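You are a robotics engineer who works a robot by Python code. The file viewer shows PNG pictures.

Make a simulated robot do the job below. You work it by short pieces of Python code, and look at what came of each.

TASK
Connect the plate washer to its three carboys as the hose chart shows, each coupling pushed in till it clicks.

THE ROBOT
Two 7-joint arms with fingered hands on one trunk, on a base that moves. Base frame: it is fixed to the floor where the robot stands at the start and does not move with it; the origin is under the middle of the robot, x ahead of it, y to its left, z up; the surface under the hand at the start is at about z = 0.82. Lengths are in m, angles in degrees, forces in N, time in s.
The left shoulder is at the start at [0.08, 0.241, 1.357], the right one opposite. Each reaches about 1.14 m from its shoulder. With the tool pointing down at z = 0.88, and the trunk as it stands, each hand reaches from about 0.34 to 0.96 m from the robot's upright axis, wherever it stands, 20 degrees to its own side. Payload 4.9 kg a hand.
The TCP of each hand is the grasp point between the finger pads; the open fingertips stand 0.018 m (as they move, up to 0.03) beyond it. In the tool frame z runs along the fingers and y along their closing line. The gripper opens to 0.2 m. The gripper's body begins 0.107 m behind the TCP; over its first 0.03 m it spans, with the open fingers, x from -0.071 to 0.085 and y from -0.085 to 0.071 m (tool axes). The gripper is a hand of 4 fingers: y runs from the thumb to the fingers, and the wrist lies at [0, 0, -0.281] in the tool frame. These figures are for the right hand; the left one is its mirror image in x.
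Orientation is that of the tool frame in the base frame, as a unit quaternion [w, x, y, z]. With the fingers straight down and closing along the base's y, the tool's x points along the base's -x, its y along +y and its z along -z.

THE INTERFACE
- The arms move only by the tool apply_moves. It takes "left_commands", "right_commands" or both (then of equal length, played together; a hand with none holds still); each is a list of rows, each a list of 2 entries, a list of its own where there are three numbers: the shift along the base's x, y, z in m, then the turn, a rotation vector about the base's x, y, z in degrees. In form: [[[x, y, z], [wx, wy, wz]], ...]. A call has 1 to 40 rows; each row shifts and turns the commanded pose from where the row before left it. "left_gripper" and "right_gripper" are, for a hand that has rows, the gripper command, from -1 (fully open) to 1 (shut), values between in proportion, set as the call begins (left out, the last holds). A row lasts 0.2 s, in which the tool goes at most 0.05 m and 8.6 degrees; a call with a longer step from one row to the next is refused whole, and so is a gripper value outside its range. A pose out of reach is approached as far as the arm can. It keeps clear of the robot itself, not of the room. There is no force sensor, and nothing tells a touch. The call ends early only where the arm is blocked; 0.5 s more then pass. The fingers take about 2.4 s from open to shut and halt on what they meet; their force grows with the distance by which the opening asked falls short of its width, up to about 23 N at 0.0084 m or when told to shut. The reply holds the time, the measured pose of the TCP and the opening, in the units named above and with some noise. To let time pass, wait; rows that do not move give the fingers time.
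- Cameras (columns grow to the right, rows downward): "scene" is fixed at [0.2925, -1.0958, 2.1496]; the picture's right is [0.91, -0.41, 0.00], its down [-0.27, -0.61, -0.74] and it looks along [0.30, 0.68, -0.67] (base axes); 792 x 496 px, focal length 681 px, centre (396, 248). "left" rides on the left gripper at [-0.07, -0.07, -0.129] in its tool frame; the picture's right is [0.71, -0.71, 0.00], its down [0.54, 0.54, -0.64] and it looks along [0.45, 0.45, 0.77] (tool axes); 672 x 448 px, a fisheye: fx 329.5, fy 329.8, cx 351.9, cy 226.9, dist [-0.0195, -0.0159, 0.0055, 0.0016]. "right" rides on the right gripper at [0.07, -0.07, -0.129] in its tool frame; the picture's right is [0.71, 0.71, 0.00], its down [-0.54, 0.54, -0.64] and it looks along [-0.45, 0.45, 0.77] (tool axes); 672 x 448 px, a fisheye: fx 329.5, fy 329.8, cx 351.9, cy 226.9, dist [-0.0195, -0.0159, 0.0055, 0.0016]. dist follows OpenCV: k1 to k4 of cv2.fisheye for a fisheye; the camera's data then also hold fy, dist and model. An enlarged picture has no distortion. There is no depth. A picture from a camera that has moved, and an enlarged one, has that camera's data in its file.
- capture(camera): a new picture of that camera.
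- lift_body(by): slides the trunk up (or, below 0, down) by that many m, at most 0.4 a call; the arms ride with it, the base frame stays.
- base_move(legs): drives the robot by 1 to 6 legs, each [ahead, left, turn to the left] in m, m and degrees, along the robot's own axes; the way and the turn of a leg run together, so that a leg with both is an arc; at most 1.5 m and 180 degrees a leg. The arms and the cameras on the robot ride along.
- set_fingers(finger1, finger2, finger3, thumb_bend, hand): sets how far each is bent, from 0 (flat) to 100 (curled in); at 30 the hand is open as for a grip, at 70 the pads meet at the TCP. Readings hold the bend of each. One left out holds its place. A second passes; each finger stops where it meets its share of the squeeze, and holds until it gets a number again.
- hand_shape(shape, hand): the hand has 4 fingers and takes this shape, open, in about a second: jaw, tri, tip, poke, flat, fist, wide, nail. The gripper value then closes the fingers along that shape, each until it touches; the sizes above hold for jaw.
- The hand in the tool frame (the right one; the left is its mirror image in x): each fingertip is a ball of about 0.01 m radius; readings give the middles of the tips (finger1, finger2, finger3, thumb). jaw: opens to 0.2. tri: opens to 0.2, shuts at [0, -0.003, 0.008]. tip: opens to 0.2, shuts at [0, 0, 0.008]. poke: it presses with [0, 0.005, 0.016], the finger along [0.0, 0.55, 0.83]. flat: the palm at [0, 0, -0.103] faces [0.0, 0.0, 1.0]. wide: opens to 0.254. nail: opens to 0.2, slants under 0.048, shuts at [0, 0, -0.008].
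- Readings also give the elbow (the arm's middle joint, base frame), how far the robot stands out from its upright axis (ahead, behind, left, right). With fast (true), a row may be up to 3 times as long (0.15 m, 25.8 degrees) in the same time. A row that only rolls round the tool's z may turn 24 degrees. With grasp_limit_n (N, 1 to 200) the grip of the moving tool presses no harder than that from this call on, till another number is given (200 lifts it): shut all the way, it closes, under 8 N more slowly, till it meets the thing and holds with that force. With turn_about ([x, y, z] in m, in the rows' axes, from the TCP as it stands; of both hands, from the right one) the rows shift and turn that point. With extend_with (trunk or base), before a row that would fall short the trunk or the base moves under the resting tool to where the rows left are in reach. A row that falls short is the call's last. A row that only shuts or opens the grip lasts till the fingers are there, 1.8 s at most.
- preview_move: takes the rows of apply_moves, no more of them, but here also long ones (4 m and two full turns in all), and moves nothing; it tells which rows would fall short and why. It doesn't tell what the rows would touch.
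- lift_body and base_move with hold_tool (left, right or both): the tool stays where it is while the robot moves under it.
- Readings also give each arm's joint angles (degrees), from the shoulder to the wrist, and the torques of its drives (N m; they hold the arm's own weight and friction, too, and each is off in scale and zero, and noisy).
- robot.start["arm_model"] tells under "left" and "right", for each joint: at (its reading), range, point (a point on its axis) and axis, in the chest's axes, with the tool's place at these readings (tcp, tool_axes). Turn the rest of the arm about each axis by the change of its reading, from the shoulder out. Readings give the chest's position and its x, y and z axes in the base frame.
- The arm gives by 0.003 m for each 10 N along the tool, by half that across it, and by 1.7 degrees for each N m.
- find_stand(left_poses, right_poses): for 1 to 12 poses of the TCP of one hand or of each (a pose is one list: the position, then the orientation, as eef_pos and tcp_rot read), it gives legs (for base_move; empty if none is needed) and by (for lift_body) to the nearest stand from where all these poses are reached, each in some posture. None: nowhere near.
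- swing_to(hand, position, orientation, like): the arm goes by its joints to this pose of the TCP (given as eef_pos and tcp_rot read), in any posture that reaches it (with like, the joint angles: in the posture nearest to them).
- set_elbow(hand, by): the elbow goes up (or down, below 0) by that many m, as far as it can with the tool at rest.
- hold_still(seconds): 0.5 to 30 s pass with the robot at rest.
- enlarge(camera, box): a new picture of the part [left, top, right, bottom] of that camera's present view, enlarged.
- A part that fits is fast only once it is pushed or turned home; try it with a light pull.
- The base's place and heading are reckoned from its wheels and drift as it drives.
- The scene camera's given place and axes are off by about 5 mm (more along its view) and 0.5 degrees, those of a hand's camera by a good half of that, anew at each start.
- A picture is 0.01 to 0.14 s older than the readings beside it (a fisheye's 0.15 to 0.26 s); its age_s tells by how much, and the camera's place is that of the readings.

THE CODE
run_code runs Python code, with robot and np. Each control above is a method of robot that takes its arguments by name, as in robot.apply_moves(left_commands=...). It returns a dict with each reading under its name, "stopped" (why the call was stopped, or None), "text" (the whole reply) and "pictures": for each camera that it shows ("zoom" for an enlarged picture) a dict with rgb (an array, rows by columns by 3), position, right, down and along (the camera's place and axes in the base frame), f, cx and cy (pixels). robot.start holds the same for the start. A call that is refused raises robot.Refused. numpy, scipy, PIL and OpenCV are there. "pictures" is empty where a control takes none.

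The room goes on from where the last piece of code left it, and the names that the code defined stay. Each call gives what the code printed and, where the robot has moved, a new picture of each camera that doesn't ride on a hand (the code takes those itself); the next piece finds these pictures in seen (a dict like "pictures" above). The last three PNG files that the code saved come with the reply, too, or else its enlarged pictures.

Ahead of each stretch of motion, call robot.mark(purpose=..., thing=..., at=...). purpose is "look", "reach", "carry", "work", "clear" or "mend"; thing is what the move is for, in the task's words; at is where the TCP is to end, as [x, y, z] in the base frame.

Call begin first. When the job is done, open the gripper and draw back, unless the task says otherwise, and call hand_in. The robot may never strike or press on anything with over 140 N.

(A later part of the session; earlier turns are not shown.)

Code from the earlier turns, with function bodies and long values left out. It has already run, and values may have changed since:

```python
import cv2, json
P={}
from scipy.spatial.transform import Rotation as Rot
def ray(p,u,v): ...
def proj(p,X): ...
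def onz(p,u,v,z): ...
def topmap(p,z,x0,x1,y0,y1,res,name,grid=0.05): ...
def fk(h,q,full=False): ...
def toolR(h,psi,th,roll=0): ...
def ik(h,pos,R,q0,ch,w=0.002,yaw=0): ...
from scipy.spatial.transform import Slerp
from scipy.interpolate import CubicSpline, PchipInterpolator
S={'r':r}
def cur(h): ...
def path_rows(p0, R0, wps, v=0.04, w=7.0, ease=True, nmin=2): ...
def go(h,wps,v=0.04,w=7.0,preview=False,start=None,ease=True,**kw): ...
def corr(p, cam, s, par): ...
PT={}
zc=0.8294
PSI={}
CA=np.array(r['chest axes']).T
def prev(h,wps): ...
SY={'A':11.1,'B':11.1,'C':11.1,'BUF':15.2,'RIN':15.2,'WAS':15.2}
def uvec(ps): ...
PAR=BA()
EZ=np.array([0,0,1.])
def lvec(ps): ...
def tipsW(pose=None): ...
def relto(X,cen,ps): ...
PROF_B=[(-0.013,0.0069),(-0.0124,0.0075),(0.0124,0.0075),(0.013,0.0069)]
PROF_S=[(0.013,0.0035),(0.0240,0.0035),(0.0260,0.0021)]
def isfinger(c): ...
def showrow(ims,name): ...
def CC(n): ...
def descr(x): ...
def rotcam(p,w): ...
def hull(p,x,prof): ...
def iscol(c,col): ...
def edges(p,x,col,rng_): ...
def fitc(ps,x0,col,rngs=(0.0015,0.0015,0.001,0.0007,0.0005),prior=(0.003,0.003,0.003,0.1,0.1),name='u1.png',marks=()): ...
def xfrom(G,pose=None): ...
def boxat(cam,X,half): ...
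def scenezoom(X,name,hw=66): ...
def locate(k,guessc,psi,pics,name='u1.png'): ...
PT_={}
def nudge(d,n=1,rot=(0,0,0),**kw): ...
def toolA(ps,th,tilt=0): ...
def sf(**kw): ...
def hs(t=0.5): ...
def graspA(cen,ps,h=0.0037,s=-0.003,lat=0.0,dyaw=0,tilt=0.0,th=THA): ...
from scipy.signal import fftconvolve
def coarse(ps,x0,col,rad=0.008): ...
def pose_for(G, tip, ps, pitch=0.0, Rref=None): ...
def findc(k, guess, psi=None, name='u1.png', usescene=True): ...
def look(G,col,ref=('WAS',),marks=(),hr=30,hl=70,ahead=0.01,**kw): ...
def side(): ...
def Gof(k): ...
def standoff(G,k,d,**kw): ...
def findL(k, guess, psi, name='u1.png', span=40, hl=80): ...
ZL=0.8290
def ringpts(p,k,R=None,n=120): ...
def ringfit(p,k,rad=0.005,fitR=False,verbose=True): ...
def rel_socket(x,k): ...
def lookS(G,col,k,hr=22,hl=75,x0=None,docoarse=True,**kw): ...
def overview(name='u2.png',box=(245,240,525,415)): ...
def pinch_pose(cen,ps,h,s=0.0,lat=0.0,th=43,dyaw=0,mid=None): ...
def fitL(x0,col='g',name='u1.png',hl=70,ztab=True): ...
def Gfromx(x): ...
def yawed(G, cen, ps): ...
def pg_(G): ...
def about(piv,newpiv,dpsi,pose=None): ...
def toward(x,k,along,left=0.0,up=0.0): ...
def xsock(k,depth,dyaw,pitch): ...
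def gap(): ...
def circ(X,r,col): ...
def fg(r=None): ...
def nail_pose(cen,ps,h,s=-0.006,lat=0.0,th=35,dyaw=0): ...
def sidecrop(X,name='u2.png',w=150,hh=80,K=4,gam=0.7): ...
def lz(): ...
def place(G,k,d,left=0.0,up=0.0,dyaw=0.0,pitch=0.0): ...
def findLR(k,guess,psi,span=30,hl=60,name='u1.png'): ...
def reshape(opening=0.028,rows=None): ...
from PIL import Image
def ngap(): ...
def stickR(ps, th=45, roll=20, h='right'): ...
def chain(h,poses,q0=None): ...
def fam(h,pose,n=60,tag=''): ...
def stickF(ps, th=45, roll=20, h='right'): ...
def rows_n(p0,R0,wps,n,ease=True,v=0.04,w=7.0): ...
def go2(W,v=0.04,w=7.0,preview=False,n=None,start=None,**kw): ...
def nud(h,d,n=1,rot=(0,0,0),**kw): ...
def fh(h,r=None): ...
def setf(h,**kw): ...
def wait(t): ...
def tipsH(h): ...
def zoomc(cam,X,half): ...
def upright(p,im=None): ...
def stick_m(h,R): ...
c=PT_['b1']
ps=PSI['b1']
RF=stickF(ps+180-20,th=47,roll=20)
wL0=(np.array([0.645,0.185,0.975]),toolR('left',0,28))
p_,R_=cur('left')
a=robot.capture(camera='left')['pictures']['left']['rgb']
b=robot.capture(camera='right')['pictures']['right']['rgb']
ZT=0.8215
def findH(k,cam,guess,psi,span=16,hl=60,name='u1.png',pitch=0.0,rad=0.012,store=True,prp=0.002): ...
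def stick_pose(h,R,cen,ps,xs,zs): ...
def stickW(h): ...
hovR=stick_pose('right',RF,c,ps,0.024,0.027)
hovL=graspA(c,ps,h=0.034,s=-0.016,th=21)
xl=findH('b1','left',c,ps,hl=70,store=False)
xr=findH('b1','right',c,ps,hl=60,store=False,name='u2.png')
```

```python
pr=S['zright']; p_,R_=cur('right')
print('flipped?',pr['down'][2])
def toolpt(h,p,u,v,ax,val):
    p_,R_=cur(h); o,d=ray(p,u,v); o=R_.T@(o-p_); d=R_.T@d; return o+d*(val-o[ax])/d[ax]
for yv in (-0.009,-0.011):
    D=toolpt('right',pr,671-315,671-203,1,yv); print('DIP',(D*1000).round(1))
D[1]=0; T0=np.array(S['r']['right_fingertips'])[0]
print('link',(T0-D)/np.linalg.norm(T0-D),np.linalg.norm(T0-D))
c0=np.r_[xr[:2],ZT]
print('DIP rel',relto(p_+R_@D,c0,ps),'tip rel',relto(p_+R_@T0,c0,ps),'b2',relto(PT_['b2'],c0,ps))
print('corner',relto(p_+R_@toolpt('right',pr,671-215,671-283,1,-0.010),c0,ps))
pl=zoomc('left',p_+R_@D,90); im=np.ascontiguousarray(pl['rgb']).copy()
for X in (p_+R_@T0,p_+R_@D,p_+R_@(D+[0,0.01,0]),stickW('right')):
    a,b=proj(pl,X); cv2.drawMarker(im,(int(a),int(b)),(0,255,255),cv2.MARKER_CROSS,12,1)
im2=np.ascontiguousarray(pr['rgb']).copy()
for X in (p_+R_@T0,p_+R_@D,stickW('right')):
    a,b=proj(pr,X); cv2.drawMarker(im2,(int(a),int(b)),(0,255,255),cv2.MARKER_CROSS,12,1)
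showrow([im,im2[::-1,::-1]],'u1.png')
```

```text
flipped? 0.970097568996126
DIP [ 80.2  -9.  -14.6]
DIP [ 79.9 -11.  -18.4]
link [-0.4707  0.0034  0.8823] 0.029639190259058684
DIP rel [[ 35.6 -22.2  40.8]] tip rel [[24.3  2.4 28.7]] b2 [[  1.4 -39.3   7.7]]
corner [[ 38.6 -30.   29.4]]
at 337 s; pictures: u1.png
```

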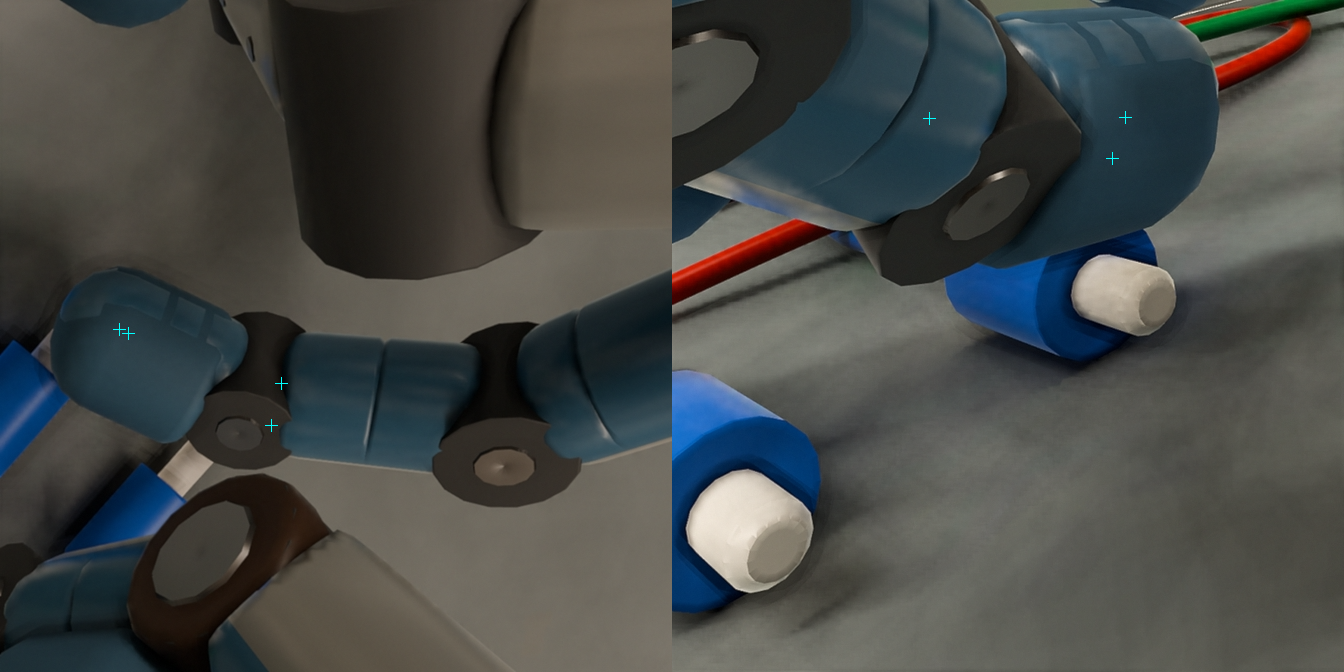

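```python
u=uvec(ps); l=lvec(ps)
robot.mark(purpose='work',thing='blue hose coupling (press its stem so the rear lifts)',at=(cur('right')[0]-0.0105*EZ+0.003*u).tolist())
rows=[[(-0.005*EZ+0.0008*l).tolist(),[0,0,0]],[(-0.003*EZ+0.0015*u).tolist(),[0,0,0]],[(-0.0025*EZ+0.0015*u).tolist(),[0,0,0]]]
S['r']=robot.apply_moves(right_commands=rows); fh('right')
print('stick',relto(stickW('right'),np.r_[xr[:2],ZT],ps))
xl=findH('b1','left',c,ps,hl=70,store=False,pitch=-18,prp=0.2); xr2=findH('b1','right',c,ps,hl=60,store=False,name='u2.png',pitch=-18,prp=0.2)
```

```text
right 337.7 [48.0, 91.0, 100.0, 89.0] [[65.9, 0.1, 7.7], [0.0, -13.8, -40.0], [28.9, 1.9, -68.6], [0.4, 6.7, -14.2]] gap13 84.8
stick [[27.7  0.6 15.4]]
edge pts [[232, 0]] med 0.01 scale [0.985] off [-0. -0.]
b1 left [ 0.7363 -0.1803  0.8326] [-119.8    0. ]
edge pts [[36, 0]] med 0.07 scale [1.] off [-0. -0.]
b1 right [ 0.7289 -0.185   0.8326] [-104.   -12.7]
at 338 s; pictures: scene, u1.png, u2.png
```

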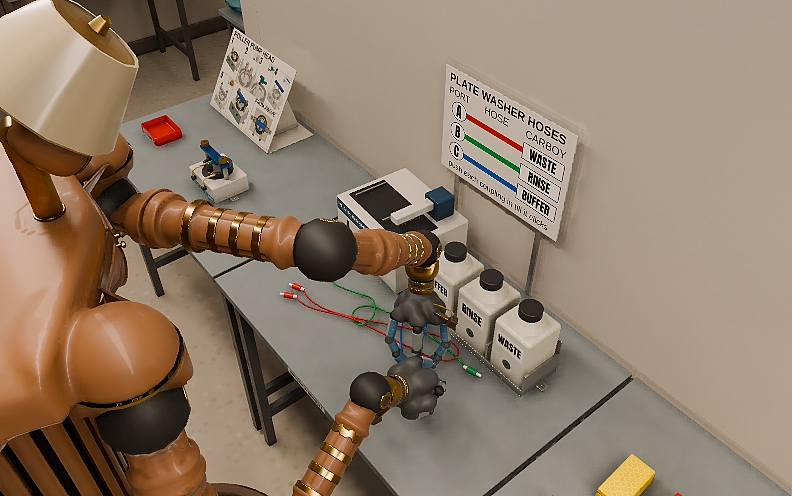

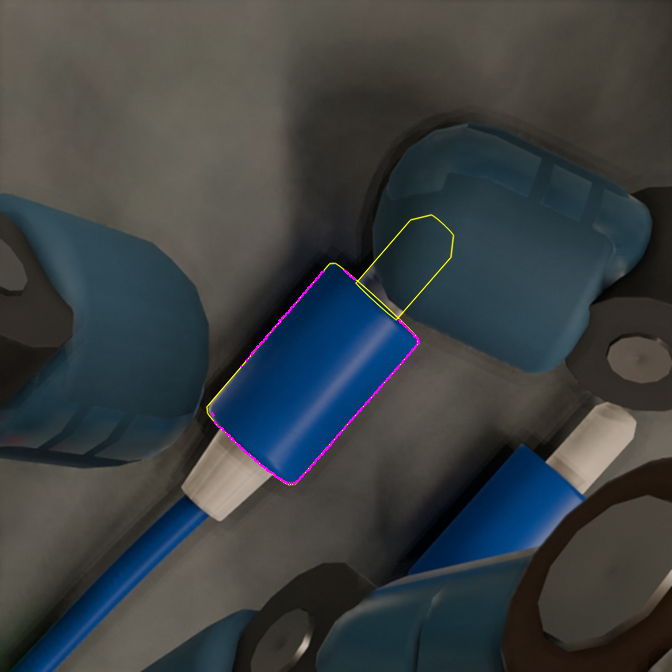

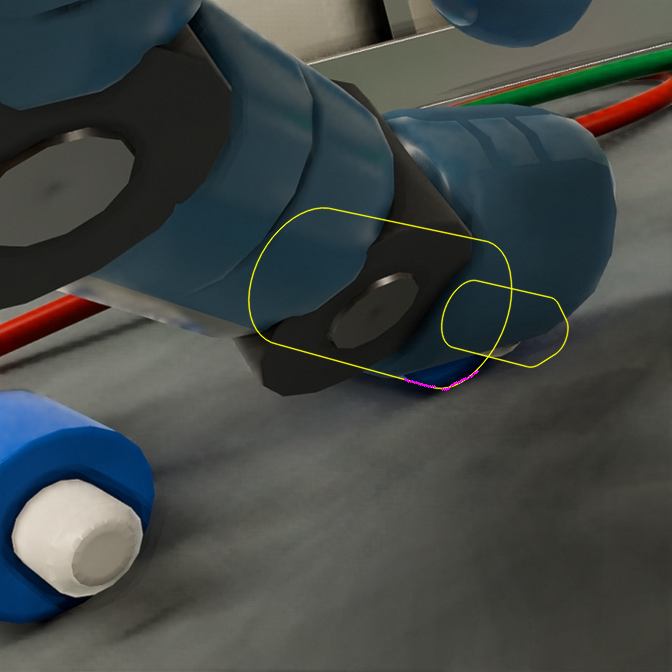

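```python
nud('right',-0.0025*EZ-0.001*u-0.001*l,2); fh('right')
print('stick',relto(stickW('right'),np.r_[xr[:2],ZT],ps), relto(tipsH('right')[0],np.r_[xr[:2],ZT],ps))
xl=findH('b1','left',c,ps,hl=70,store=False,pitch=-5,prp=0.2)
pr=zoomc('right',c+0.02*u,60); Image.fromarray(np.clip(255*(upright(pr)/255.)**0.7,0,255).astype(np.uint8)).save('u2.png')
```

```text
right 338.6 [48.0, 91.0, 100.0, 90.0] [[64.2, 0.1, 7.8], [0.0, -13.8, -40.0], [28.9, 1.9, -68.6], [0.4, 6.7, -14.2]] gap13 84.2
stick [[27.3  0.9 14.9]] [[26.4  4.1 18.2]]
edge pts [[232, 5]] med 0.01 scale [1.002] off [0. 0.]
b1 left [ 0.7354 -0.1781  0.8301] [-122.2   -4.9]
at 339 s; pictures: scene, u1.png, u2.png
```

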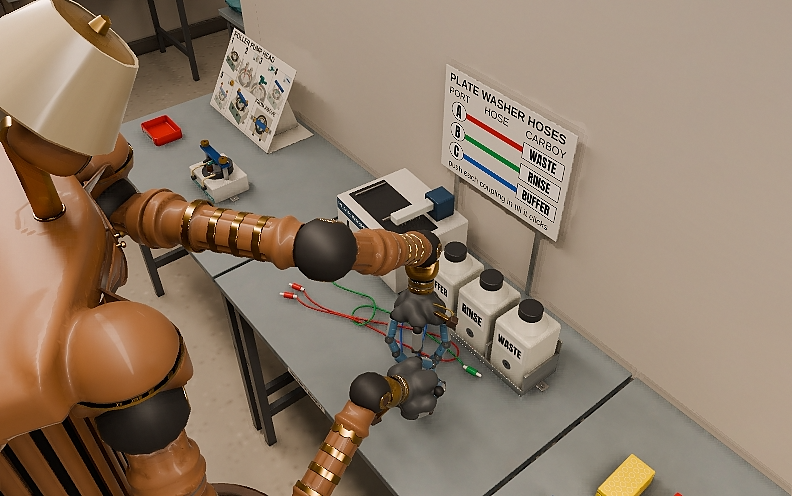

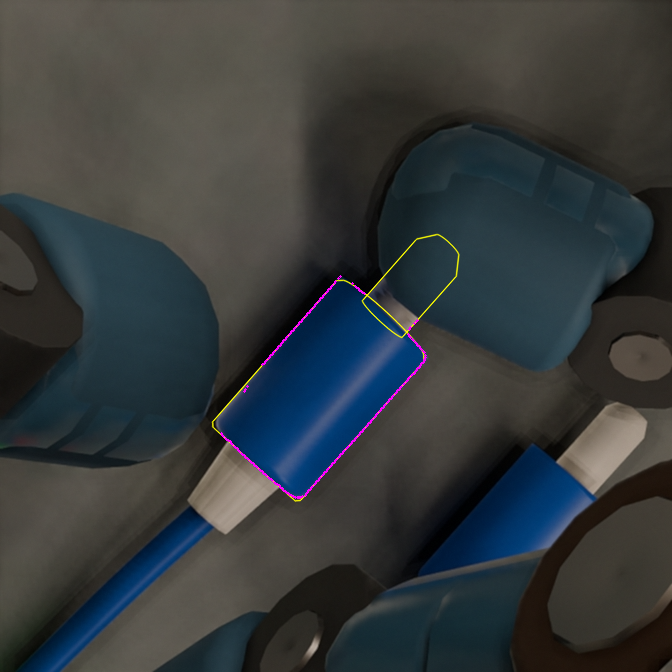

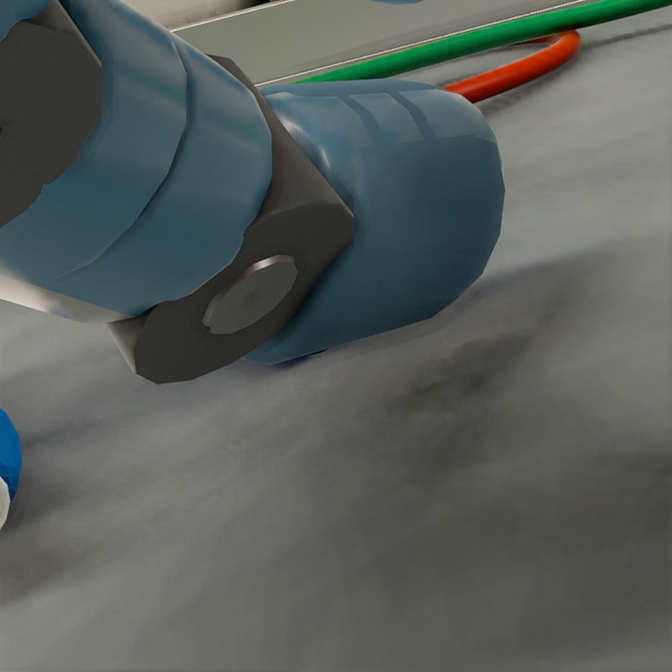

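```python
robot.mark(purpose='work',thing='blue hose coupling (press its stem so the rear lifts)',at=(cur('right')[0]-0.003*u).tolist())
Z=[0,0,0]
rows=[[(0.006*EZ).tolist(),Z],[(0.001*EZ-0.004*u).tolist(),Z],[(-0.002*EZ-0.0015*u).tolist(),Z],[(-0.002*EZ).tolist(),Z]]
S['r']=robot.apply_moves(right_commands=rows); fh('right')
print('stick',relto(stickW('right'),np.r_[xl[:2],ZT],ps), relto(tipsH('right')[0],np.r_[xl[:2],ZT],ps))
xl=findH('b1','left',xl[:2],-121,hl=50,store=False,pitch=-3,prp=0.2)
pr=zoomc('right',c+0.02*u,60); Image.fromarray(np.clip(255*(upright(pr)/255.)**0.7,0,255).astype(np.uint8)).save('u2.png')
```

```text
right 339.9 [48.0, 91.0, 100.0, 89.0] [[64.4, 0.7, 8.3], [0.0, -13.8, -40.0], [28.4, 2.7, -70.1], [0.4, 6.7, -14.2]] gap13 86.3
stick [[24.3  2.1 16.3]] [[23.4  5.3 19.6]]
edge pts [[285, 0]] med 0.02 scale [1.007] off [0. 0.]
b1 left [ 0.736  -0.1788  0.8297] [-120.6   -0.4]
at 342 s; pictures: scene, u1.png, u2.png
```

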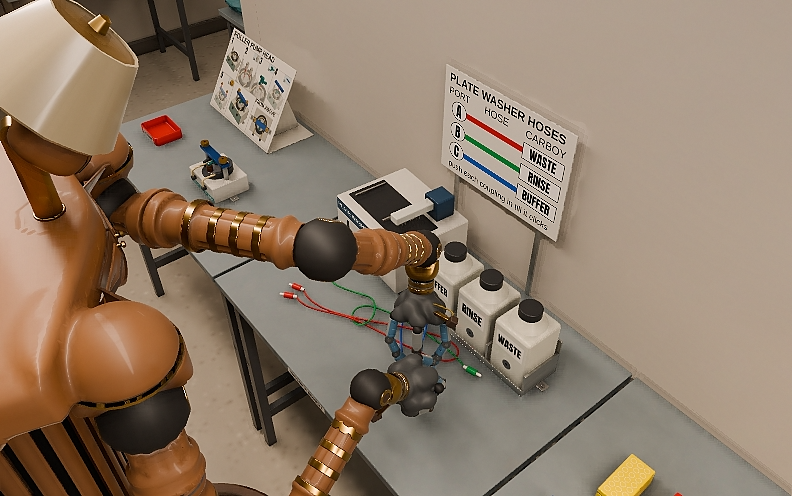

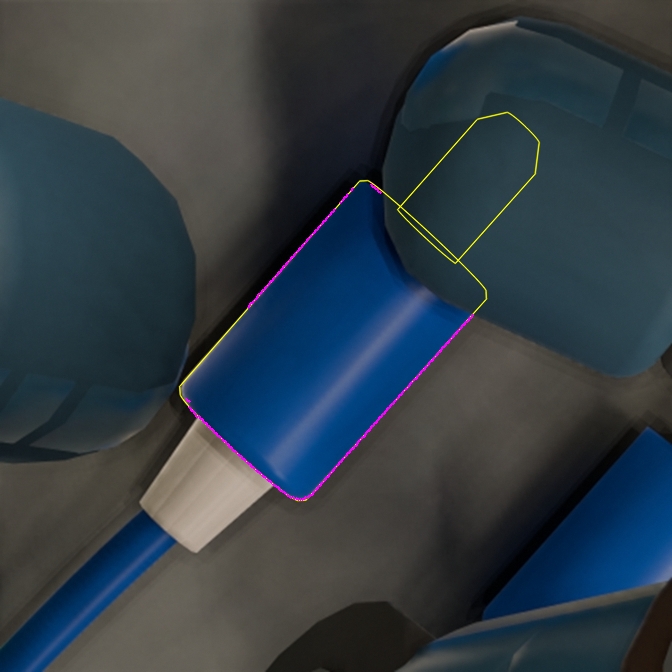

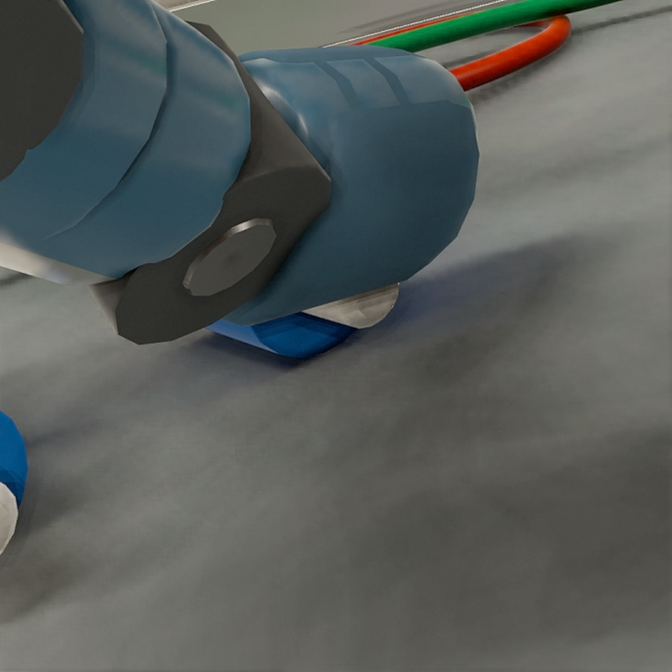

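```python
nud('right',-0.0045*EZ+0.002*u,3); fh('right')
print('stick',relto(stickW('right'),np.r_[xl[:2],ZT],ps), relto(tipsH('right')[0],np.r_[xl[:2],ZT],ps))
xl=findH('b1','left',xl[:2],-121,hl=50,store=False,pitch=-10,prp=0.2)
pr=zoomc('right',c+0.02*u,60); Image.fromarray(np.clip(255*(upright(pr)/255.)**0.7,0,255).astype(np.uint8)).save('u2.png')
```

```text
right 343.1 [47.0, 92.0, 100.0, 94.0] [[67.3, -2.0, 8.9], [0.6, -14.7, -40.1], [27.8, 1.7, -71.1], [0.4, 6.7, -14.2]] gap13 89.3
stick [[25.7 -1.3  8.3]] [[24.8  2.  11.5]]
edge pts [[360, 12]] med 0.0 scale [0.998] off [-0.  0.]
b1 left [ 0.7291 -0.1735  0.8311] [-129.6   -1.8]
at 344 s; pictures: scene, u1.png, u2.png
```

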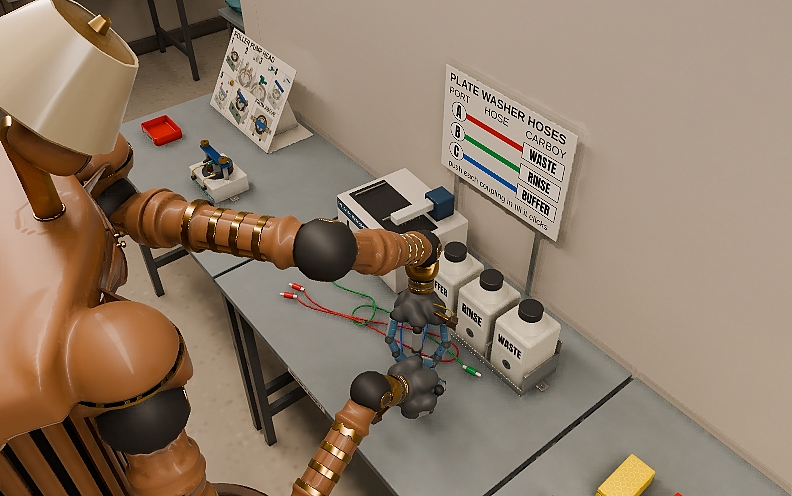

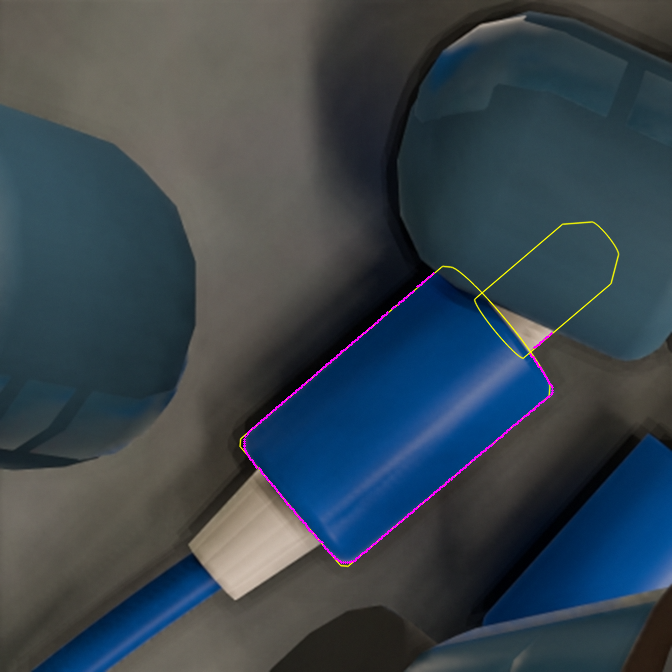

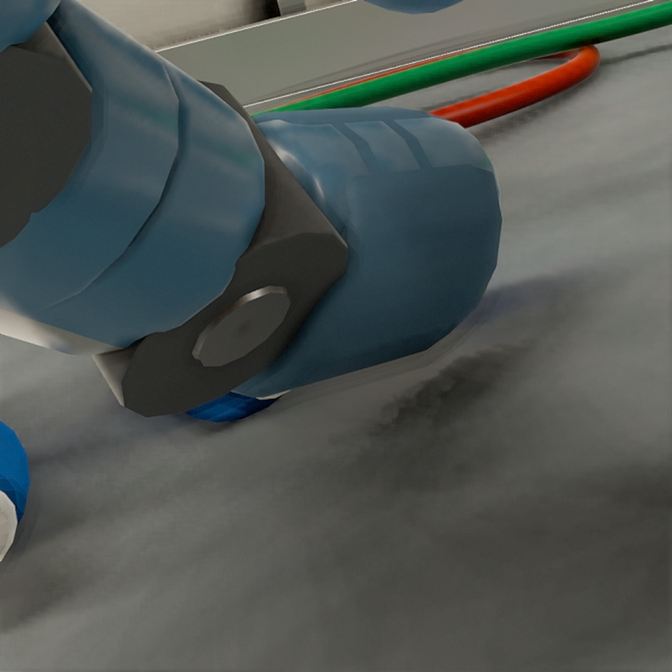

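```python
pz=[]
for i,X in enumerate((np.array([0.53,-0.24,ZT]),np.array([0.44,0.20,ZT]))):
    p=scenezoom(X,'tS',hw=66); pz.append(p)
    topmap(p,ZT,X[0]-0.1,X[0]+0.1,X[1]-0.15,X[1]+0.15,0.0004,'u%d.png'%(i+1),grid=0.02)
pl=zoomc('left',np.array([0.53,-0.24,ZT]),90); Image.fromarray(pl['rgb']).save('u3.png')
```

```text
at 344 s; pictures: u1.png, u2.png, u3.png
```

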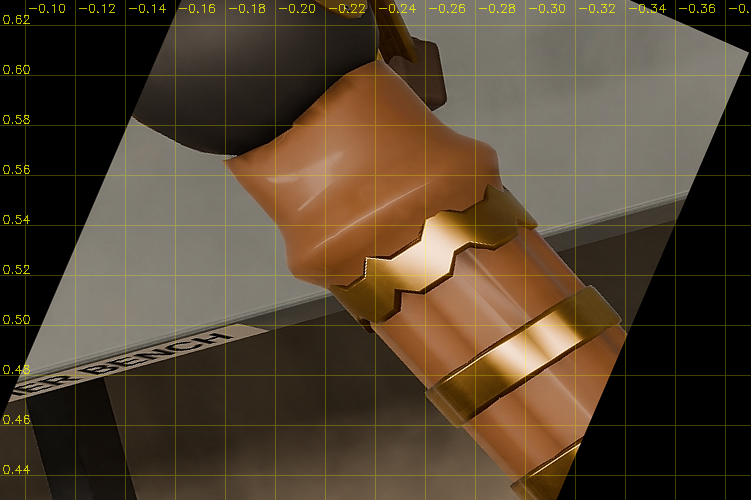

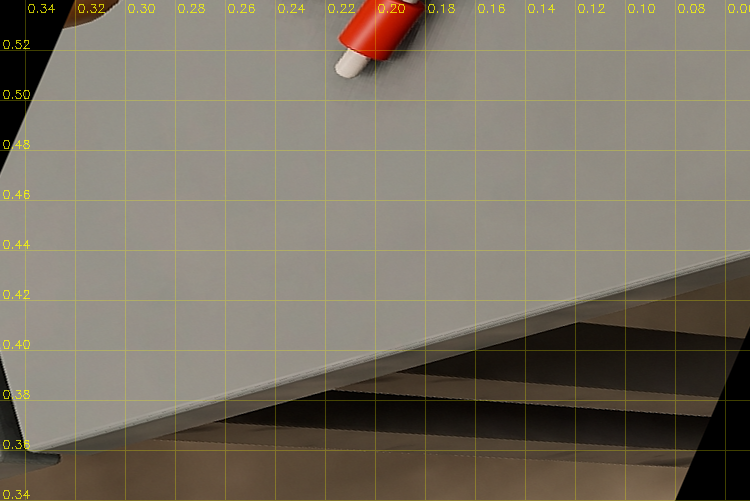

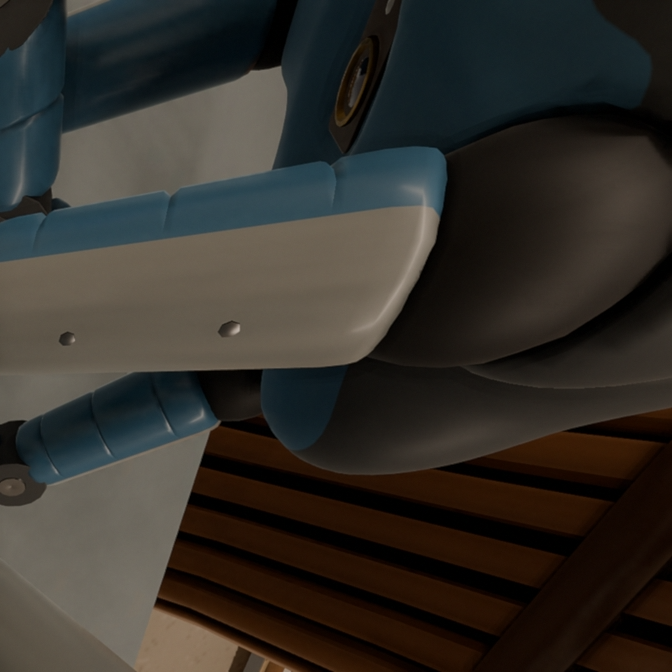

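```python
nE=uvec(15.3); dE=0.4360; tE=-74.7
def campose(h,Pc,head,pitch,rollc=0):
    # hand pose with its camera at Pc, upside down, looking along heading/pitch
    sg=1 if h=='right' else -1
    Ct=np.array([[0.7071,0.7071*sg,0],[-0.5417*sg,0.5417,-0.6428],[-0.4545*sg,0.4545,0.766]]).T
    al=uvec(head)*np.cos(np.radians(pitch))+EZ*np.sin(np.radians(pitch)); rt=lvec(head); dn=np.cross(al,rt)
    Cw=Rot.from_rotvec(al*np.radians(rollc)).as_matrix()@np.stack([rt,dn,al],1)
    R=Rot.from_matrix(Cw@Ct.T).as_matrix(); return np.array(Pc)-R@np.array([0.07*sg,-0.07,-0.129]),R,Cw
OBS=campose('right',(0.79,-0.68,0.955),108,12)
q=dict(P['R2']); q.update(position=np.array([0.79,-0.68,0.955]),right=OBS[2][:,0],down=OBS[2][:,1],along=OBS[2][:,2])
for k,X in list(PT.items())+[('edge b',np.array([0.50,-0.19,0.83])),('edge r',np.array([0.40,0.2,0.83]))]: print(k,proj(q,X).round(0))
print(OBS[0]); pR,RR_=cur('right')
prev('right',[(pR+np.array([0,-0.02,0.04]),RR_),OBS[:2]]); chain('right',[OBS[:2]])
def edgept(y,d=0.003):
    return np.array([(dE+d-nE[1]*y)/nE[0],y,zc])
def rollabout(pose,piv,ps,ang):
    Q=Rot.from_rotvec(uvec(ps)*np.radians(ang)).as_matrix(); return piv+Q@(pose[0]-piv),Q@pose[1]
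e=graspA(edgept(-0.19),tE,s=-0.006,th=42); e2=rollabout(e,edgept(-0.19),tE,25)
insC=(PT['C']-0.04*uvec(11),toolA(11,42))
wp=[graspA(PT_['b2'],-119,th=42),e,e2,(np.array([0.62,-0.02,0.88]),toolA(-30,42)),insC]
chain('left',wp); prev('left',wp)
```

```text
A [262. 134.]
B [257. 131.]
BUF [213. 122.]
C [252. 129.]
RIN [185. 115.]
WAS [144. 105.]
b1 [285.  78.]
b2 [306.  81.]
g1 [220.  66.]
g2 [196.  72.]
r1 [332. 114.]
r2 [345. 113.]
edge b [425.  88.]
edge r [386. 116.]
[ 0.7404 -0.5275  0.9818]
every row is in reach
right fingertips at the last pose, as now bent (base frame): [[0.7, -0.556, 0.938], [0.762, -0.565, 0.991], [0.741, -0.603, 0.999], [0.738, -0.54, 0.993]]
right [  62.   60.  -79.   70.  119. -100. -142.] err 0.0 elbow [ 0.4  -0.77  1.14] wrist [ 0.82 -0.76  1.11]
left [-33.  91. 136.  85. -89. -86.   9.] err 0.0 elbow [ 0.57 -0.18  1.34] wrist [0.79 0.01 1.05]
left [-54.  89. 147. 134. -37. -95.   7.] err 0.0 elbow [ 0.46 -0.31  1.32] wrist [0.45 0.   1.05]
left [-94.  68. 147. 138.  12. -97.  29.] err 0.0 elbow [ 0.18 -0.37  1.16] wrist [ 0.37 -0.02  1.03]
left [-63.  73. 131. 138. -10. -98.  62.] err 0.0 elbow [ 0.4  -0.32  1.2 ] wrist [0.46 0.07 1.09]
left [-46.  81. 127. 125. -14. -65.  83.] err 0.0 elbow [ 0.51 -0.26  1.27] wrist [0.56 0.11 1.09]
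every row is in reach
left fingertips at the last pose, as now bent (base frame): [[0.74, 0.178, 0.872], [0.718, 0.143, 0.936], [0.751, 0.119, 0.872], [0.711, 0.142, 0.882]]
at 344 s; pictures: scene
```

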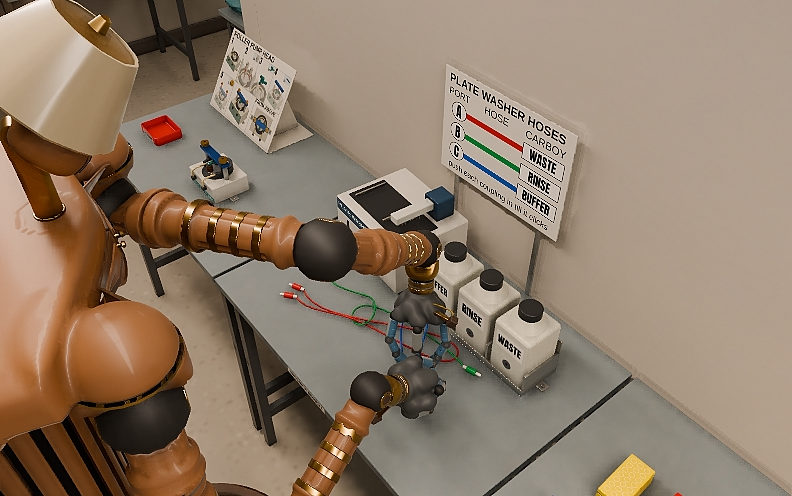

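```python
ch0=np.array(S['r']['chest position'])
def chain2(h,poses,q0,dz=0.0,tags=None,j3=None):
    c_=ch0+dz*EZ; q=np.array(q0,float); p0,R0=fk(h,q); p0=c_+CA@p0; R0=CA@R0
    for i,(p1,R1) in enumerate(poses):
        sl=Slerp([0,1],Rot.from_matrix([R0,R1]))
        for t in np.linspace(0,1,7)[1:]:
            q,e,pts=ik(h,p0+(np.array(p1)-p0)*t,sl(t).as_matrix(),q,c_)
        print(' ',tags[i] if tags else i,q.round(0),'err',round(e,4),'elbow',pts[3].round(2)); p0,R0=np.array(p1),R1
    return q
eL=graspA(edgept(0.2),105.3,s=-0.006,th=42); eL2=rollabout(eL,edgept(0.2),105.3,-25)
I=lambda k:(PT[k]-0.04*uvec(SY[k]),toolA(SY[k],42))
seq=wp+[graspA(PT_['g2'],-60,th=42),I('RIN'),I('WAS'),I('A'),(np.array([0.6,0.2,0.9]),toolA(70,42)),graspA(PT_['r1'],131,th=42),eL,eL2]
tags=['b2','edge','roll','mid','C','g2','RIN','WAS','A','mid','r1','edgeL','rollL']
for dz in (0.12,0.2):
    print('dz',dz); chain2('left',seq,S['r']['left_joint angles'],dz,tags)
print('elbow out'); chain2('left',seq,[34,78,-104,93,-84,66,-64],0.12,tags)
chain2('right',[OBS[:2]],S['r']['right_joint angles'],0.15)
```

```text
Traceback (most recent call last):
  File "code185", line 12, in <module>
    seq=wp+[graspA(PT_['g2'],-60,th=42),I('RIN'),I('WAS'),I('A'),(np.array([0.6,0.2,0.9]),toolA(70,42)),graspA(PT_['r1'],131,th=42),eL,eL2]
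                                                                                                               ~~~^^^^^^
KeyError: 'r1'
at 344 s; pictures: none, as the robot has not moved
```

```python
PT_['r1']=np.array([0.5585,0.2108,zc]); PSI['r1']=131; PT_['r2']=np.array([0.5282,0.1862,zc]); PSI['r2']=130
seq=wp+[graspA(PT_['g2'],-60,th=42),I('RIN'),I('WAS'),I('A'),(np.array([0.6,0.2,0.9]),toolA(70,42)),graspA(PT_['r1'],131,th=42),eL,eL2]
tags=['b2','edge','roll','mid','C','g2','RIN','WAS','A','mid','r1','edgeL','rollL']
for dz in (0.12,0.2):
    print('dz',dz); chain2('left',seq,S['r']['left_joint angles'],dz,tags)
print('elbow out'); chain2('left',seq,[34,78,-104,93,-84,66,-64],0.12,tags)
chain2('right',[OBS[:2]],S['r']['right_joint angles'],0.15)
```

```text
dz 0.12
  b2 [-29.  79. 139.  70. -85. -81.  11.] err 0.0 elbow [ 0.57 -0.15  1.36]
  edge [-64.  71. 147. 118. -22. -97.  20.] err 0.0 elbow [ 0.38 -0.32  1.3 ]
  roll [-107.   53.  147.  122.   19.  -84.   42.] err 0.0239 elbow [ 0.1  -0.29  1.18]
  mid [-76.  55. 137. 123.   7. -88.  76.] err 0.0 elbow [ 0.29 -0.29  1.19]
  C [-53.  62. 128. 112.  -3. -59.  95.] err 0.0 elbow [ 0.43 -0.25  1.25]
  g2 [-54.  54. 104.  75. -13. -76.  75.] err 0.0 elbow [ 0.42 -0.23  1.21]
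  RIN [-64.  80. 133.  87. -18. -13. 107.] err 0.0 elbow [ 0.4  -0.34  1.37]
  WAS [-60.  83. 140.  69. -21.   5. 104.] err 0.0 elbow [ 0.42 -0.33  1.39]
  A [-36.  51. 119. 108.  -1. -73.  95.] err 0.0 elbow [ 0.47 -0.13  1.18]
  mid [-48.  84. 143. 118.   2. -15. 113.] err 0.0 elbow [ 0.49 -0.27  1.4 ]
  r1 [-26.  84. 147.  90.  23.  35. 126.] err 0.0 elbow [ 0.58 -0.14  1.4 ]
  edgeL [-63.  70. 147. 118. 102.  23.  56.] err 0.0 elbow [ 0.39 -0.32  1.3 ]
  rollL [-105.   52.  147.  120.  111.   43.   94.] err 0.0255 elbow [ 0.11 -0.29  1.18]
dz 0.2
  b2 [-25.  69. 140.  55. -83. -77.  16.] err 0.0 elbow [ 0.56 -0.11  1.37]
  edge [-69.  60. 147. 106. -13. -93.  27.] err 0.0 elbow [ 0.33 -0.3   1.3 ]
  roll [-106.   47.  147.  109.   20.  -78.   40.] err 0.0369 elbow [ 0.12 -0.26  1.23]
  mid [-77.  49. 140. 112.  12. -81.  75.] err 0.0 elbow [ 0.28 -0.27  1.24]
  C [-52.  56. 131. 101.   4. -53.  93.] err 0.0 elbow [ 0.42 -0.22  1.29]
  g2 [-48.  49. 103.  61. -10. -67.  73.] err 0.0 elbow [ 0.43 -0.18  1.26]
  RIN [-61.  71. 134.  76.  -7.  -9. 101.] err 0.0 elbow [ 0.4  -0.31  1.39]
  WAS [-58.  72. 137.  56.  -9.   9.  98.] err 0.0 elbow [ 0.42 -0.3   1.39]
  A [-38.  43. 120.  97.   6. -65.  96.] err 0.0 elbow [ 0.43 -0.11  1.22]
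  mid [-47.  75. 146. 108.  11. -12. 110.] err 0.0 elbow [ 0.48 -0.26  1.41]
  r1 [-25.  74. 147.  78.  25.  38. 129.] err 0.0 elbow [ 0.57 -0.12  1.4 ]
  edgeL [-69.  60. 147. 107.  97.  28.  71.] err 0.0 elbow [ 0.33 -0.3   1.3 ]
  rollL [-105.   45.  147.  106.  104.   43.  107.] err 0.0367 elbow [ 0.12 -0.25  1.22]
elbow out
  b2 [  38.   56. -104.   70.  -73.   65.  -96.] err 0.0 elbow [0.49 0.23 1.22]
  edge [  87.   45. -139.  118. -135.   42.  -26.] err 0.0 elbow [0.22 0.33 1.14]
  roll [  90.   45. -147.  121. -164.   36.  -21.] err 0.0287 elbow [0.2  0.33 1.14]
  mid [ 107.   43. -137.  123. -160.   48.   11.] err 0.0 elbow [0.12 0.32 1.13]
  C [  71.   68. -126.  111. -164.   57.   83.] err 0.0241 elbow [0.34 0.41 1.29]
  g2 [  37.   43.  -90.   75. -117.   40.  -28.] err 0.0 elbow [0.45 0.19 1.15]
  RIN [  17.   70. -122.   88. -156.   72.  116.] err 0.0 elbow [0.58 0.13 1.31]
  WAS [   1.   68. -114.   69. -150.   70.  112.] err 0.0 elbow [0.59 0.   1.3 ]
  A [ 107.   46. -117.  108. -162.   48.   35.] err 0.0 elbow [0.12 0.34 1.16]
  mid [  54.   75. -136.  118. -148.   99.  155.] err 0.0 elbow [0.45 0.36 1.33]
  r1 [  60.   51. -110.   89. -135.  115.  172.] err 0.0094 elbow [0.38 0.31 1.18]
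  edgeL [  76.   54. -140.  119. -152.  115.  172.] err 0.007 elbow [0.28 0.37 1.19]
  rollL [  83.   53. -140.  122. -164.  115.  172.] err 0.0611 elbow [0.24 0.37 1.18]
  0 [  54.   57.  -87.   50.  119.  -97. -160.] err 0.0 elbow [ 0.43 -0.72  1.26]
at 344 s; pictures: none, as the robot has not moved
```

```python
for off in ([-0.14,0,0],[-0.14,0.0,0.06]):
    ch0=np.array(S['r']['chest position'])+off; print(off)
    chain2('left',seq,S['r']['left_joint angles'],0,tags)
    OBS=campose('right',(0.72,-0.66,0.955),102,12)
    chain2('right',[OBS[:2]],S['r']['right_joint angles'],0)
q=dict(P['R2']); q.update(position=np.array([0.72,-0.66,0.955]),right=OBS[2][:,0],down=OBS[2][:,1],along=OBS[2][:,2])
for k,X in list(PT.items())+[('edge b',np.array([0.50,-0.19,0.83])),('edge r',np.array([0.40,0.2,0.83]))]: print(k,proj(q,X).round(0),end='; ')
print(OBS[0],S['r']['stands out'])
```

```text
[-0.14, 0, 0]
  b2 [-21.  83. 133.  49. -91. -89.  30.] err 0.0 elbow [ 0.46 -0.09  1.28]
  edge [-39.  98. 147. 117. -53. -77.  11.] err 0.0 elbow [ 0.4  -0.23  1.39]
  roll [-52.  91. 147. 125. -21. -86.  -7.] err 0.0 elbow [ 0.33 -0.3   1.33]
  mid [-29. 104. 146. 120. -33. -68.  32.] err 0.0 elbow [ 0.44 -0.16  1.43]
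  C [-20. 104. 147. 105. -17. -39.  50.] err 0.0 elbow [ 0.46 -0.09  1.43]
  g2 [-25.  88. 143.  57. -69. -53.  63.] err 0.0 elbow [ 0.45 -0.13  1.31]
  RIN [-43.  97. 144.  75. -20.   0.  82.] err 0.0 elbow [ 0.38 -0.25  1.38]
  WAS [-43.  91. 147.  52. -13.  19.  75.] err 0.0 elbow [ 0.38 -0.25  1.33]
  A [-13.  95. 133. 102. -30. -53.  65.] err 0.0 elbow [ 0.48 -0.03  1.37]
  mid [-39. 101. 137. 111.   8.   0.  88.] err 0.0 elbow [ 0.4  -0.22  1.42]
  r1 [-26.  90. 135.  78.  24.  55. 120.] err 0.0 elbow [ 0.45 -0.13  1.33]
  edgeL [-41.  97. 144. 117.  23.  13. 108.] err 0.0 elbow [ 0.39 -0.24  1.38]
  rollL [-52.  90. 146. 126.  37.  -7. 122.] err 0.0 elbow [ 0.33 -0.3   1.32]
  0 [  50.   61.  -71.   56.  117.  -98. -142.] err 0.0 elbow [ 0.33 -0.72  1.15]
[-0.14, 0.0, 0.06]
  b2 [-16.  75. 133.  37. -90. -86.  34.] err 0.0 elbow [ 0.46 -0.05  1.28]
  edge [-40.  90. 147. 111. -48. -79.  13.] err 0.0 elbow [ 0.4  -0.23  1.38]
  roll [-55.  82. 147. 118. -15. -86.  -3.] err 0.0 elbow [ 0.31 -0.31  1.32]
  mid [-31.  95. 145. 115. -28. -70.  34.] err 0.0 elbow [ 0.44 -0.17  1.42]
  C [-20.  96. 147.  99. -13. -40.  52.] err 0.0 elbow [ 0.47 -0.1   1.43]
  g2 [-23.  80. 142.  48. -67. -51.  65.] err 0.0 elbow [ 0.45 -0.11  1.31]
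  RIN [-43.  89. 143.  68. -14.   0.  80.] err 0.0 elbow [ 0.38 -0.25  1.38]
  WAS [-41.  83. 147.  42. -14.  21.  79.] err 0.0 elbow [ 0.38 -0.23  1.33]
  A [-15.  84. 130.  97. -24. -55.  70.] err 0.0 elbow [ 0.47 -0.05  1.35]
  mid [-38.  94. 139. 106.   9.  -0.  92.] err 0.0 elbow [ 0.41 -0.22  1.42]
  r1 [-24.  84. 137.  71.  24.  55. 123.] err 0.0 elbow [ 0.45 -0.12  1.34]
  edgeL [-40.  90. 147. 111.  23.  13. 111.] err 0.0 elbow [ 0.4  -0.23  1.38]
  rollL [-54.  82. 147. 118.  33.  -5. 131.] err 0.0 elbow [ 0.32 -0.3   1.32]
  0 [  47.   59.  -74.   48.  117.  -97. -149.] err 0.0 elbow [ 0.33 -0.7   1.2 ]
A [273. 133.]; B [266. 131.]; BUF [211. 122.]; C [258. 128.]; RIN [175. 115.]; WAS [124. 108.]; b1 [274.  75.]; b2 [297.  78.]; g1 [198.  65.]; g2 [178.  72.]; r1 [343. 112.]; r2 [356. 111.]; edge b [427.  81.]; edge r [401. 114.]; [ 0.6867 -0.5031  0.9818] [0.756, 0.3, 0.35, 0.42]
at 344 s; pictures: none, as the robot has not moved
```

```python
pR,RR_=cur('right')
hov=graspA(PT_['b2'],PSI['b2'],h=0.042,s=-0.012,th=42)
robot.mark(purpose='reach',thing='blue hose coupling',at=hov[0].tolist())
pL,RL=cur('left')
go2({'right':[(pR+np.array([0,-0.012,0.03]),RR_),(OBS[0]+np.array([0.14,0,0]),OBS[1])],'left':[(pL+0.012*EZ,RL),hov]},v=0.035,w=6)
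r=robot.base_move(legs=[[-0.14,0,0]],hold_tool='left'); S['r']=r; print(r['stopped'],r['robot x, y, heading'],cur('left')[0],hov[0],cur('right')[0])
setf('right',finger1=62)
print(S['r']['left_joint angles'],S['r']['right_joint angles'])
a=robot.capture(camera='left')['pictures']['left']['rgb']; P['R2']=robot.capture(camera='right')['pictures']['right']
Image.fromarray(np.hstack([a,P['R2']['rgb'][::-1,::-1]])).save('u1.png')
```

```text
None [-0.0436, -0.2045, 0.1] [ 0.7068 -0.147   0.8776] [ 0.7075 -0.1482  0.877 ] [ 0.6839 -0.5037  0.9827]
right 353.0 [56.0, 92.0, 100.0, 91.0] [[43.0, -0.3, 11.0], [2.6, -15.6, -43.7], [27.7, 2.0, -73.4], [0.3, 8.5, -14.2]] gap13 85.8
[-24.5, 85.9, 126.3, 56.2, -86.8, -94.1, 27.5] [51.9, 60.8, -71.9, 59.0, 117.8, -97.2, -140.8]
at 353 s; pictures: scene, u1.png
```

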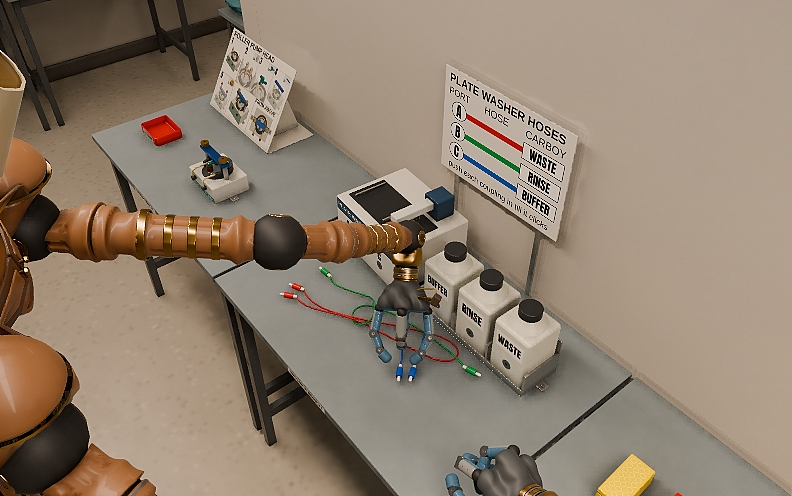

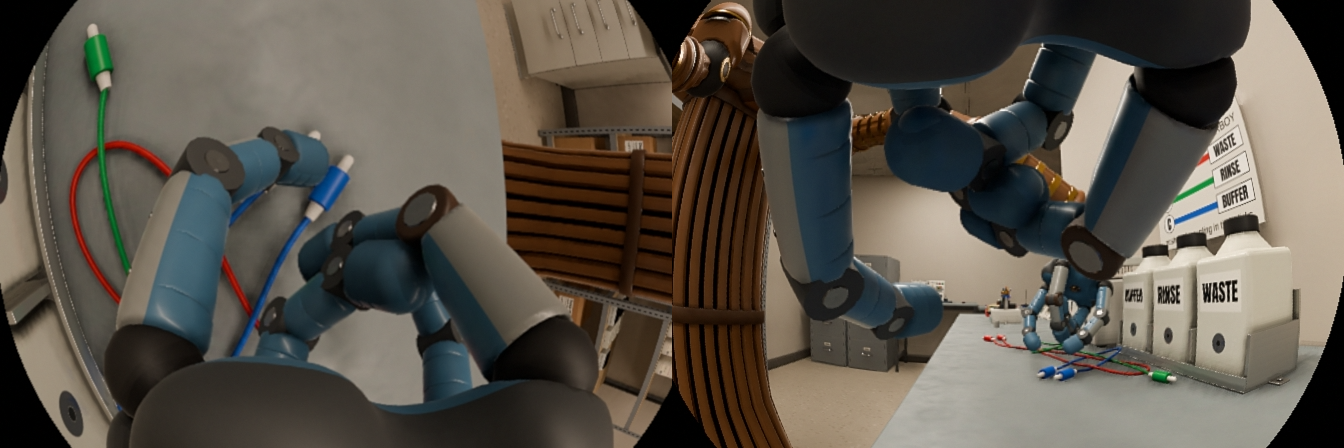

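```python
old=PT_['b2'].copy(); oldg=PT_['g2'].copy()
findH('g2','left',PT_['g2'],PSI['g2'],hl=45,store=False)
for k in ('WAS','RIN','BUF'):
    p=zoomc('right',PT[k],28); ringfit(p,k,rad=0.01)
findH('b1','right',(0.729,-0.1735),-126,hl=24,store=False,rad=0.02)
findH('b2','right',old,-119,hl=24,name='u2.png',store=False,rad=0.02)
x=findH('b2','left',old,-119,hl=60); print('drift',PT_['b2']-old,oldg)
ps_=scenezoom(old,'tS'); 
for k,g,a in (('b1',(0.729,-0.1735),-126),('b2',old,-119)):
    xs=fitc([ps_],coarse([ps_,S['zright']],np.r_[g[0],g[1],zc,np.radians(a),0],'b') if 0 else np.r_[g[0],g[1],zc,np.radians(a),0],'b',rngs=(0.003,0.002,0.0015,0.001,0.0007),prior=(0.003,0.003,0.0001,0.1,0.002),name='u3.png'); print(k,'scene',xs[:2],np.degrees(xs[3]))
```

```text
edge pts [[107, 15]] med 0.04 scale [0.988] off [-0. -0.]
g2 left [ 0.8614 -0.2276  0.829 ] [-59.1  -0. ]
ring WAS shift mm [ 4.1 -0.8] scale% 3.6 score 0.99
ring RIN shift mm [ 3.3 -1.3] scale% 4.1 score 0.98
ring BUF shift mm [ 2.8 -1.8] scale% 4.3 score 0.98
edge pts [[177, 44]] med 0.07 scale [1.003] off [ 0. -0.]
b1 right [ 0.7252 -0.1786  0.829 ] [-127.7    0.1]
edge pts [[155, 30]] med 0.06 scale [1.] off [ 0. -0.]
b2 right [ 0.6974 -0.1655  0.829 ] [-119.2    0.1]
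edge pts [[208, 109]] med 0.0 scale [1.002] off [-0.  0.]
b2 left [ 0.6992 -0.1601  0.829 ] [-119.7    0. ]
drift [0.     0.0032 0.0002] [ 0.8614 -0.228   0.8293]
edge pts [[89, 30]] med 0.01 scale [1.] off [-0.  0.]
b1 scene [ 0.7274 -0.1766] -127.99149373019269
edge pts [[90, 30]] med 0.02 scale [0.998] off [0. 0.]
b2 scene [ 0.6993 -0.1633] -119.22626522533461
at 353 s; pictures: u2.png, u1.png, u3.png
```

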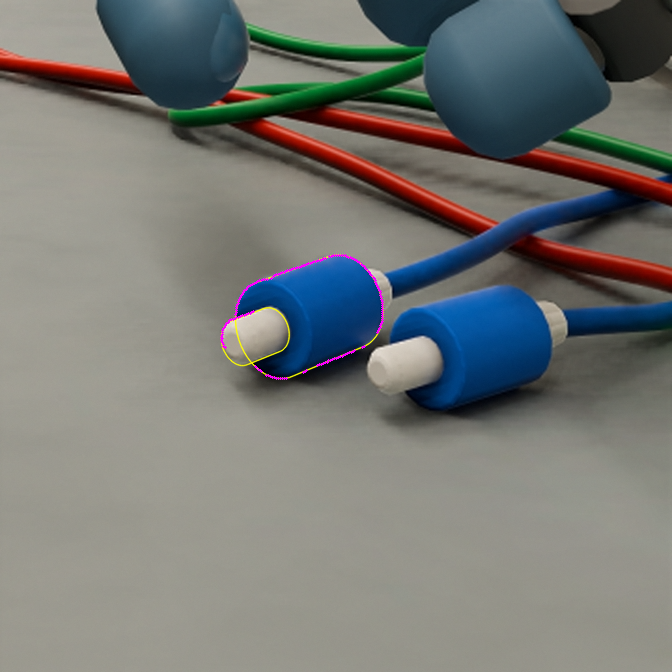

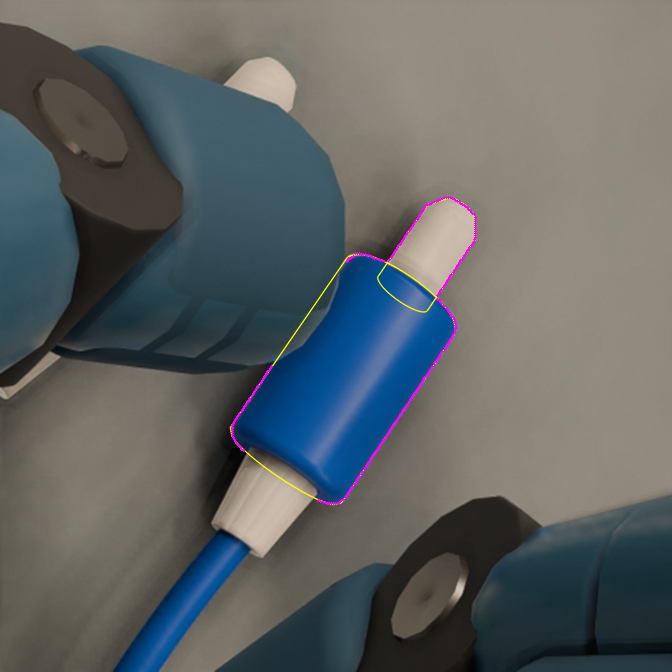

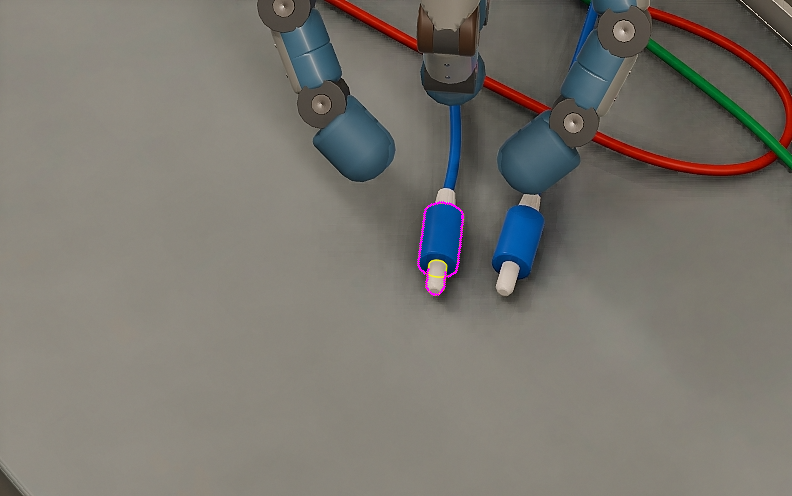

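```python
RR=0.013
def sideview(X,half=24,name='u2.png',crop=None,gam=0.75):
    p=zoomc('right',X,half); a=upright(p)
    if crop: a=a[336-crop[1]:336+crop[1],336-crop[0]:336+crop[0]]; a=np.array(Image.fromarray(a).resize((a.shape[1]*2,a.shape[0]*2),Image.LANCZOS))
    Image.fromarray(np.clip(255*(a/255.)**gam,0,255).astype(np.uint8)).save(name); return p
robot.mark(purpose='reach',thing='blue hose coupling',at=graspA(PT_['b2'],PSI['b2'])[0].tolist())
setf('left',finger1=66,finger3=66)
c=PT_['b2']; ps=PSI['b2']
go('left',[pinch_pose(c,ps,0.020,s=-0.006,th=42),pinch_pose(c,ps,0.0045,s=-0.006,th=42)],v=0.012); fh('left')
x=findH('b2','left',c,ps,hl=60); print(relto(tipsW(),PT_['b2'],PSI['b2']))
sideview(c,crop=(300,200));
```

```text
left 354.3 [66.0, 100.0, 66.0, 85.0] [[-19.9, 0.1, 9.1], [0.1, -22.9, -62.0], [20.3, 0.6, 9.3], [0.0, 21.1, -26.1]] gap13 40.2
left 356.0 [67.0, 100.0, 66.0, 86.0] [[-18.0, -1.7, 6.8], [0.2, -22.1, -61.3], [20.3, 0.6, 9.3], [-0.6, 21.1, -26.8]] gap13 38.5
edge pts [[191, 127]] med 0.03 scale [1.003] off [0. 0.]
b2 left [ 0.6998 -0.1604  0.829 ] [-119.6    0. ]
[[ -5.1  17.7   7.7]
 [-35.7  -0.7  71.9]
 [ -5.1 -20.6   4.3]
 [-44.6   0.2  17.3]]
at 357 s; pictures: scene, u1.png, u2.png
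```

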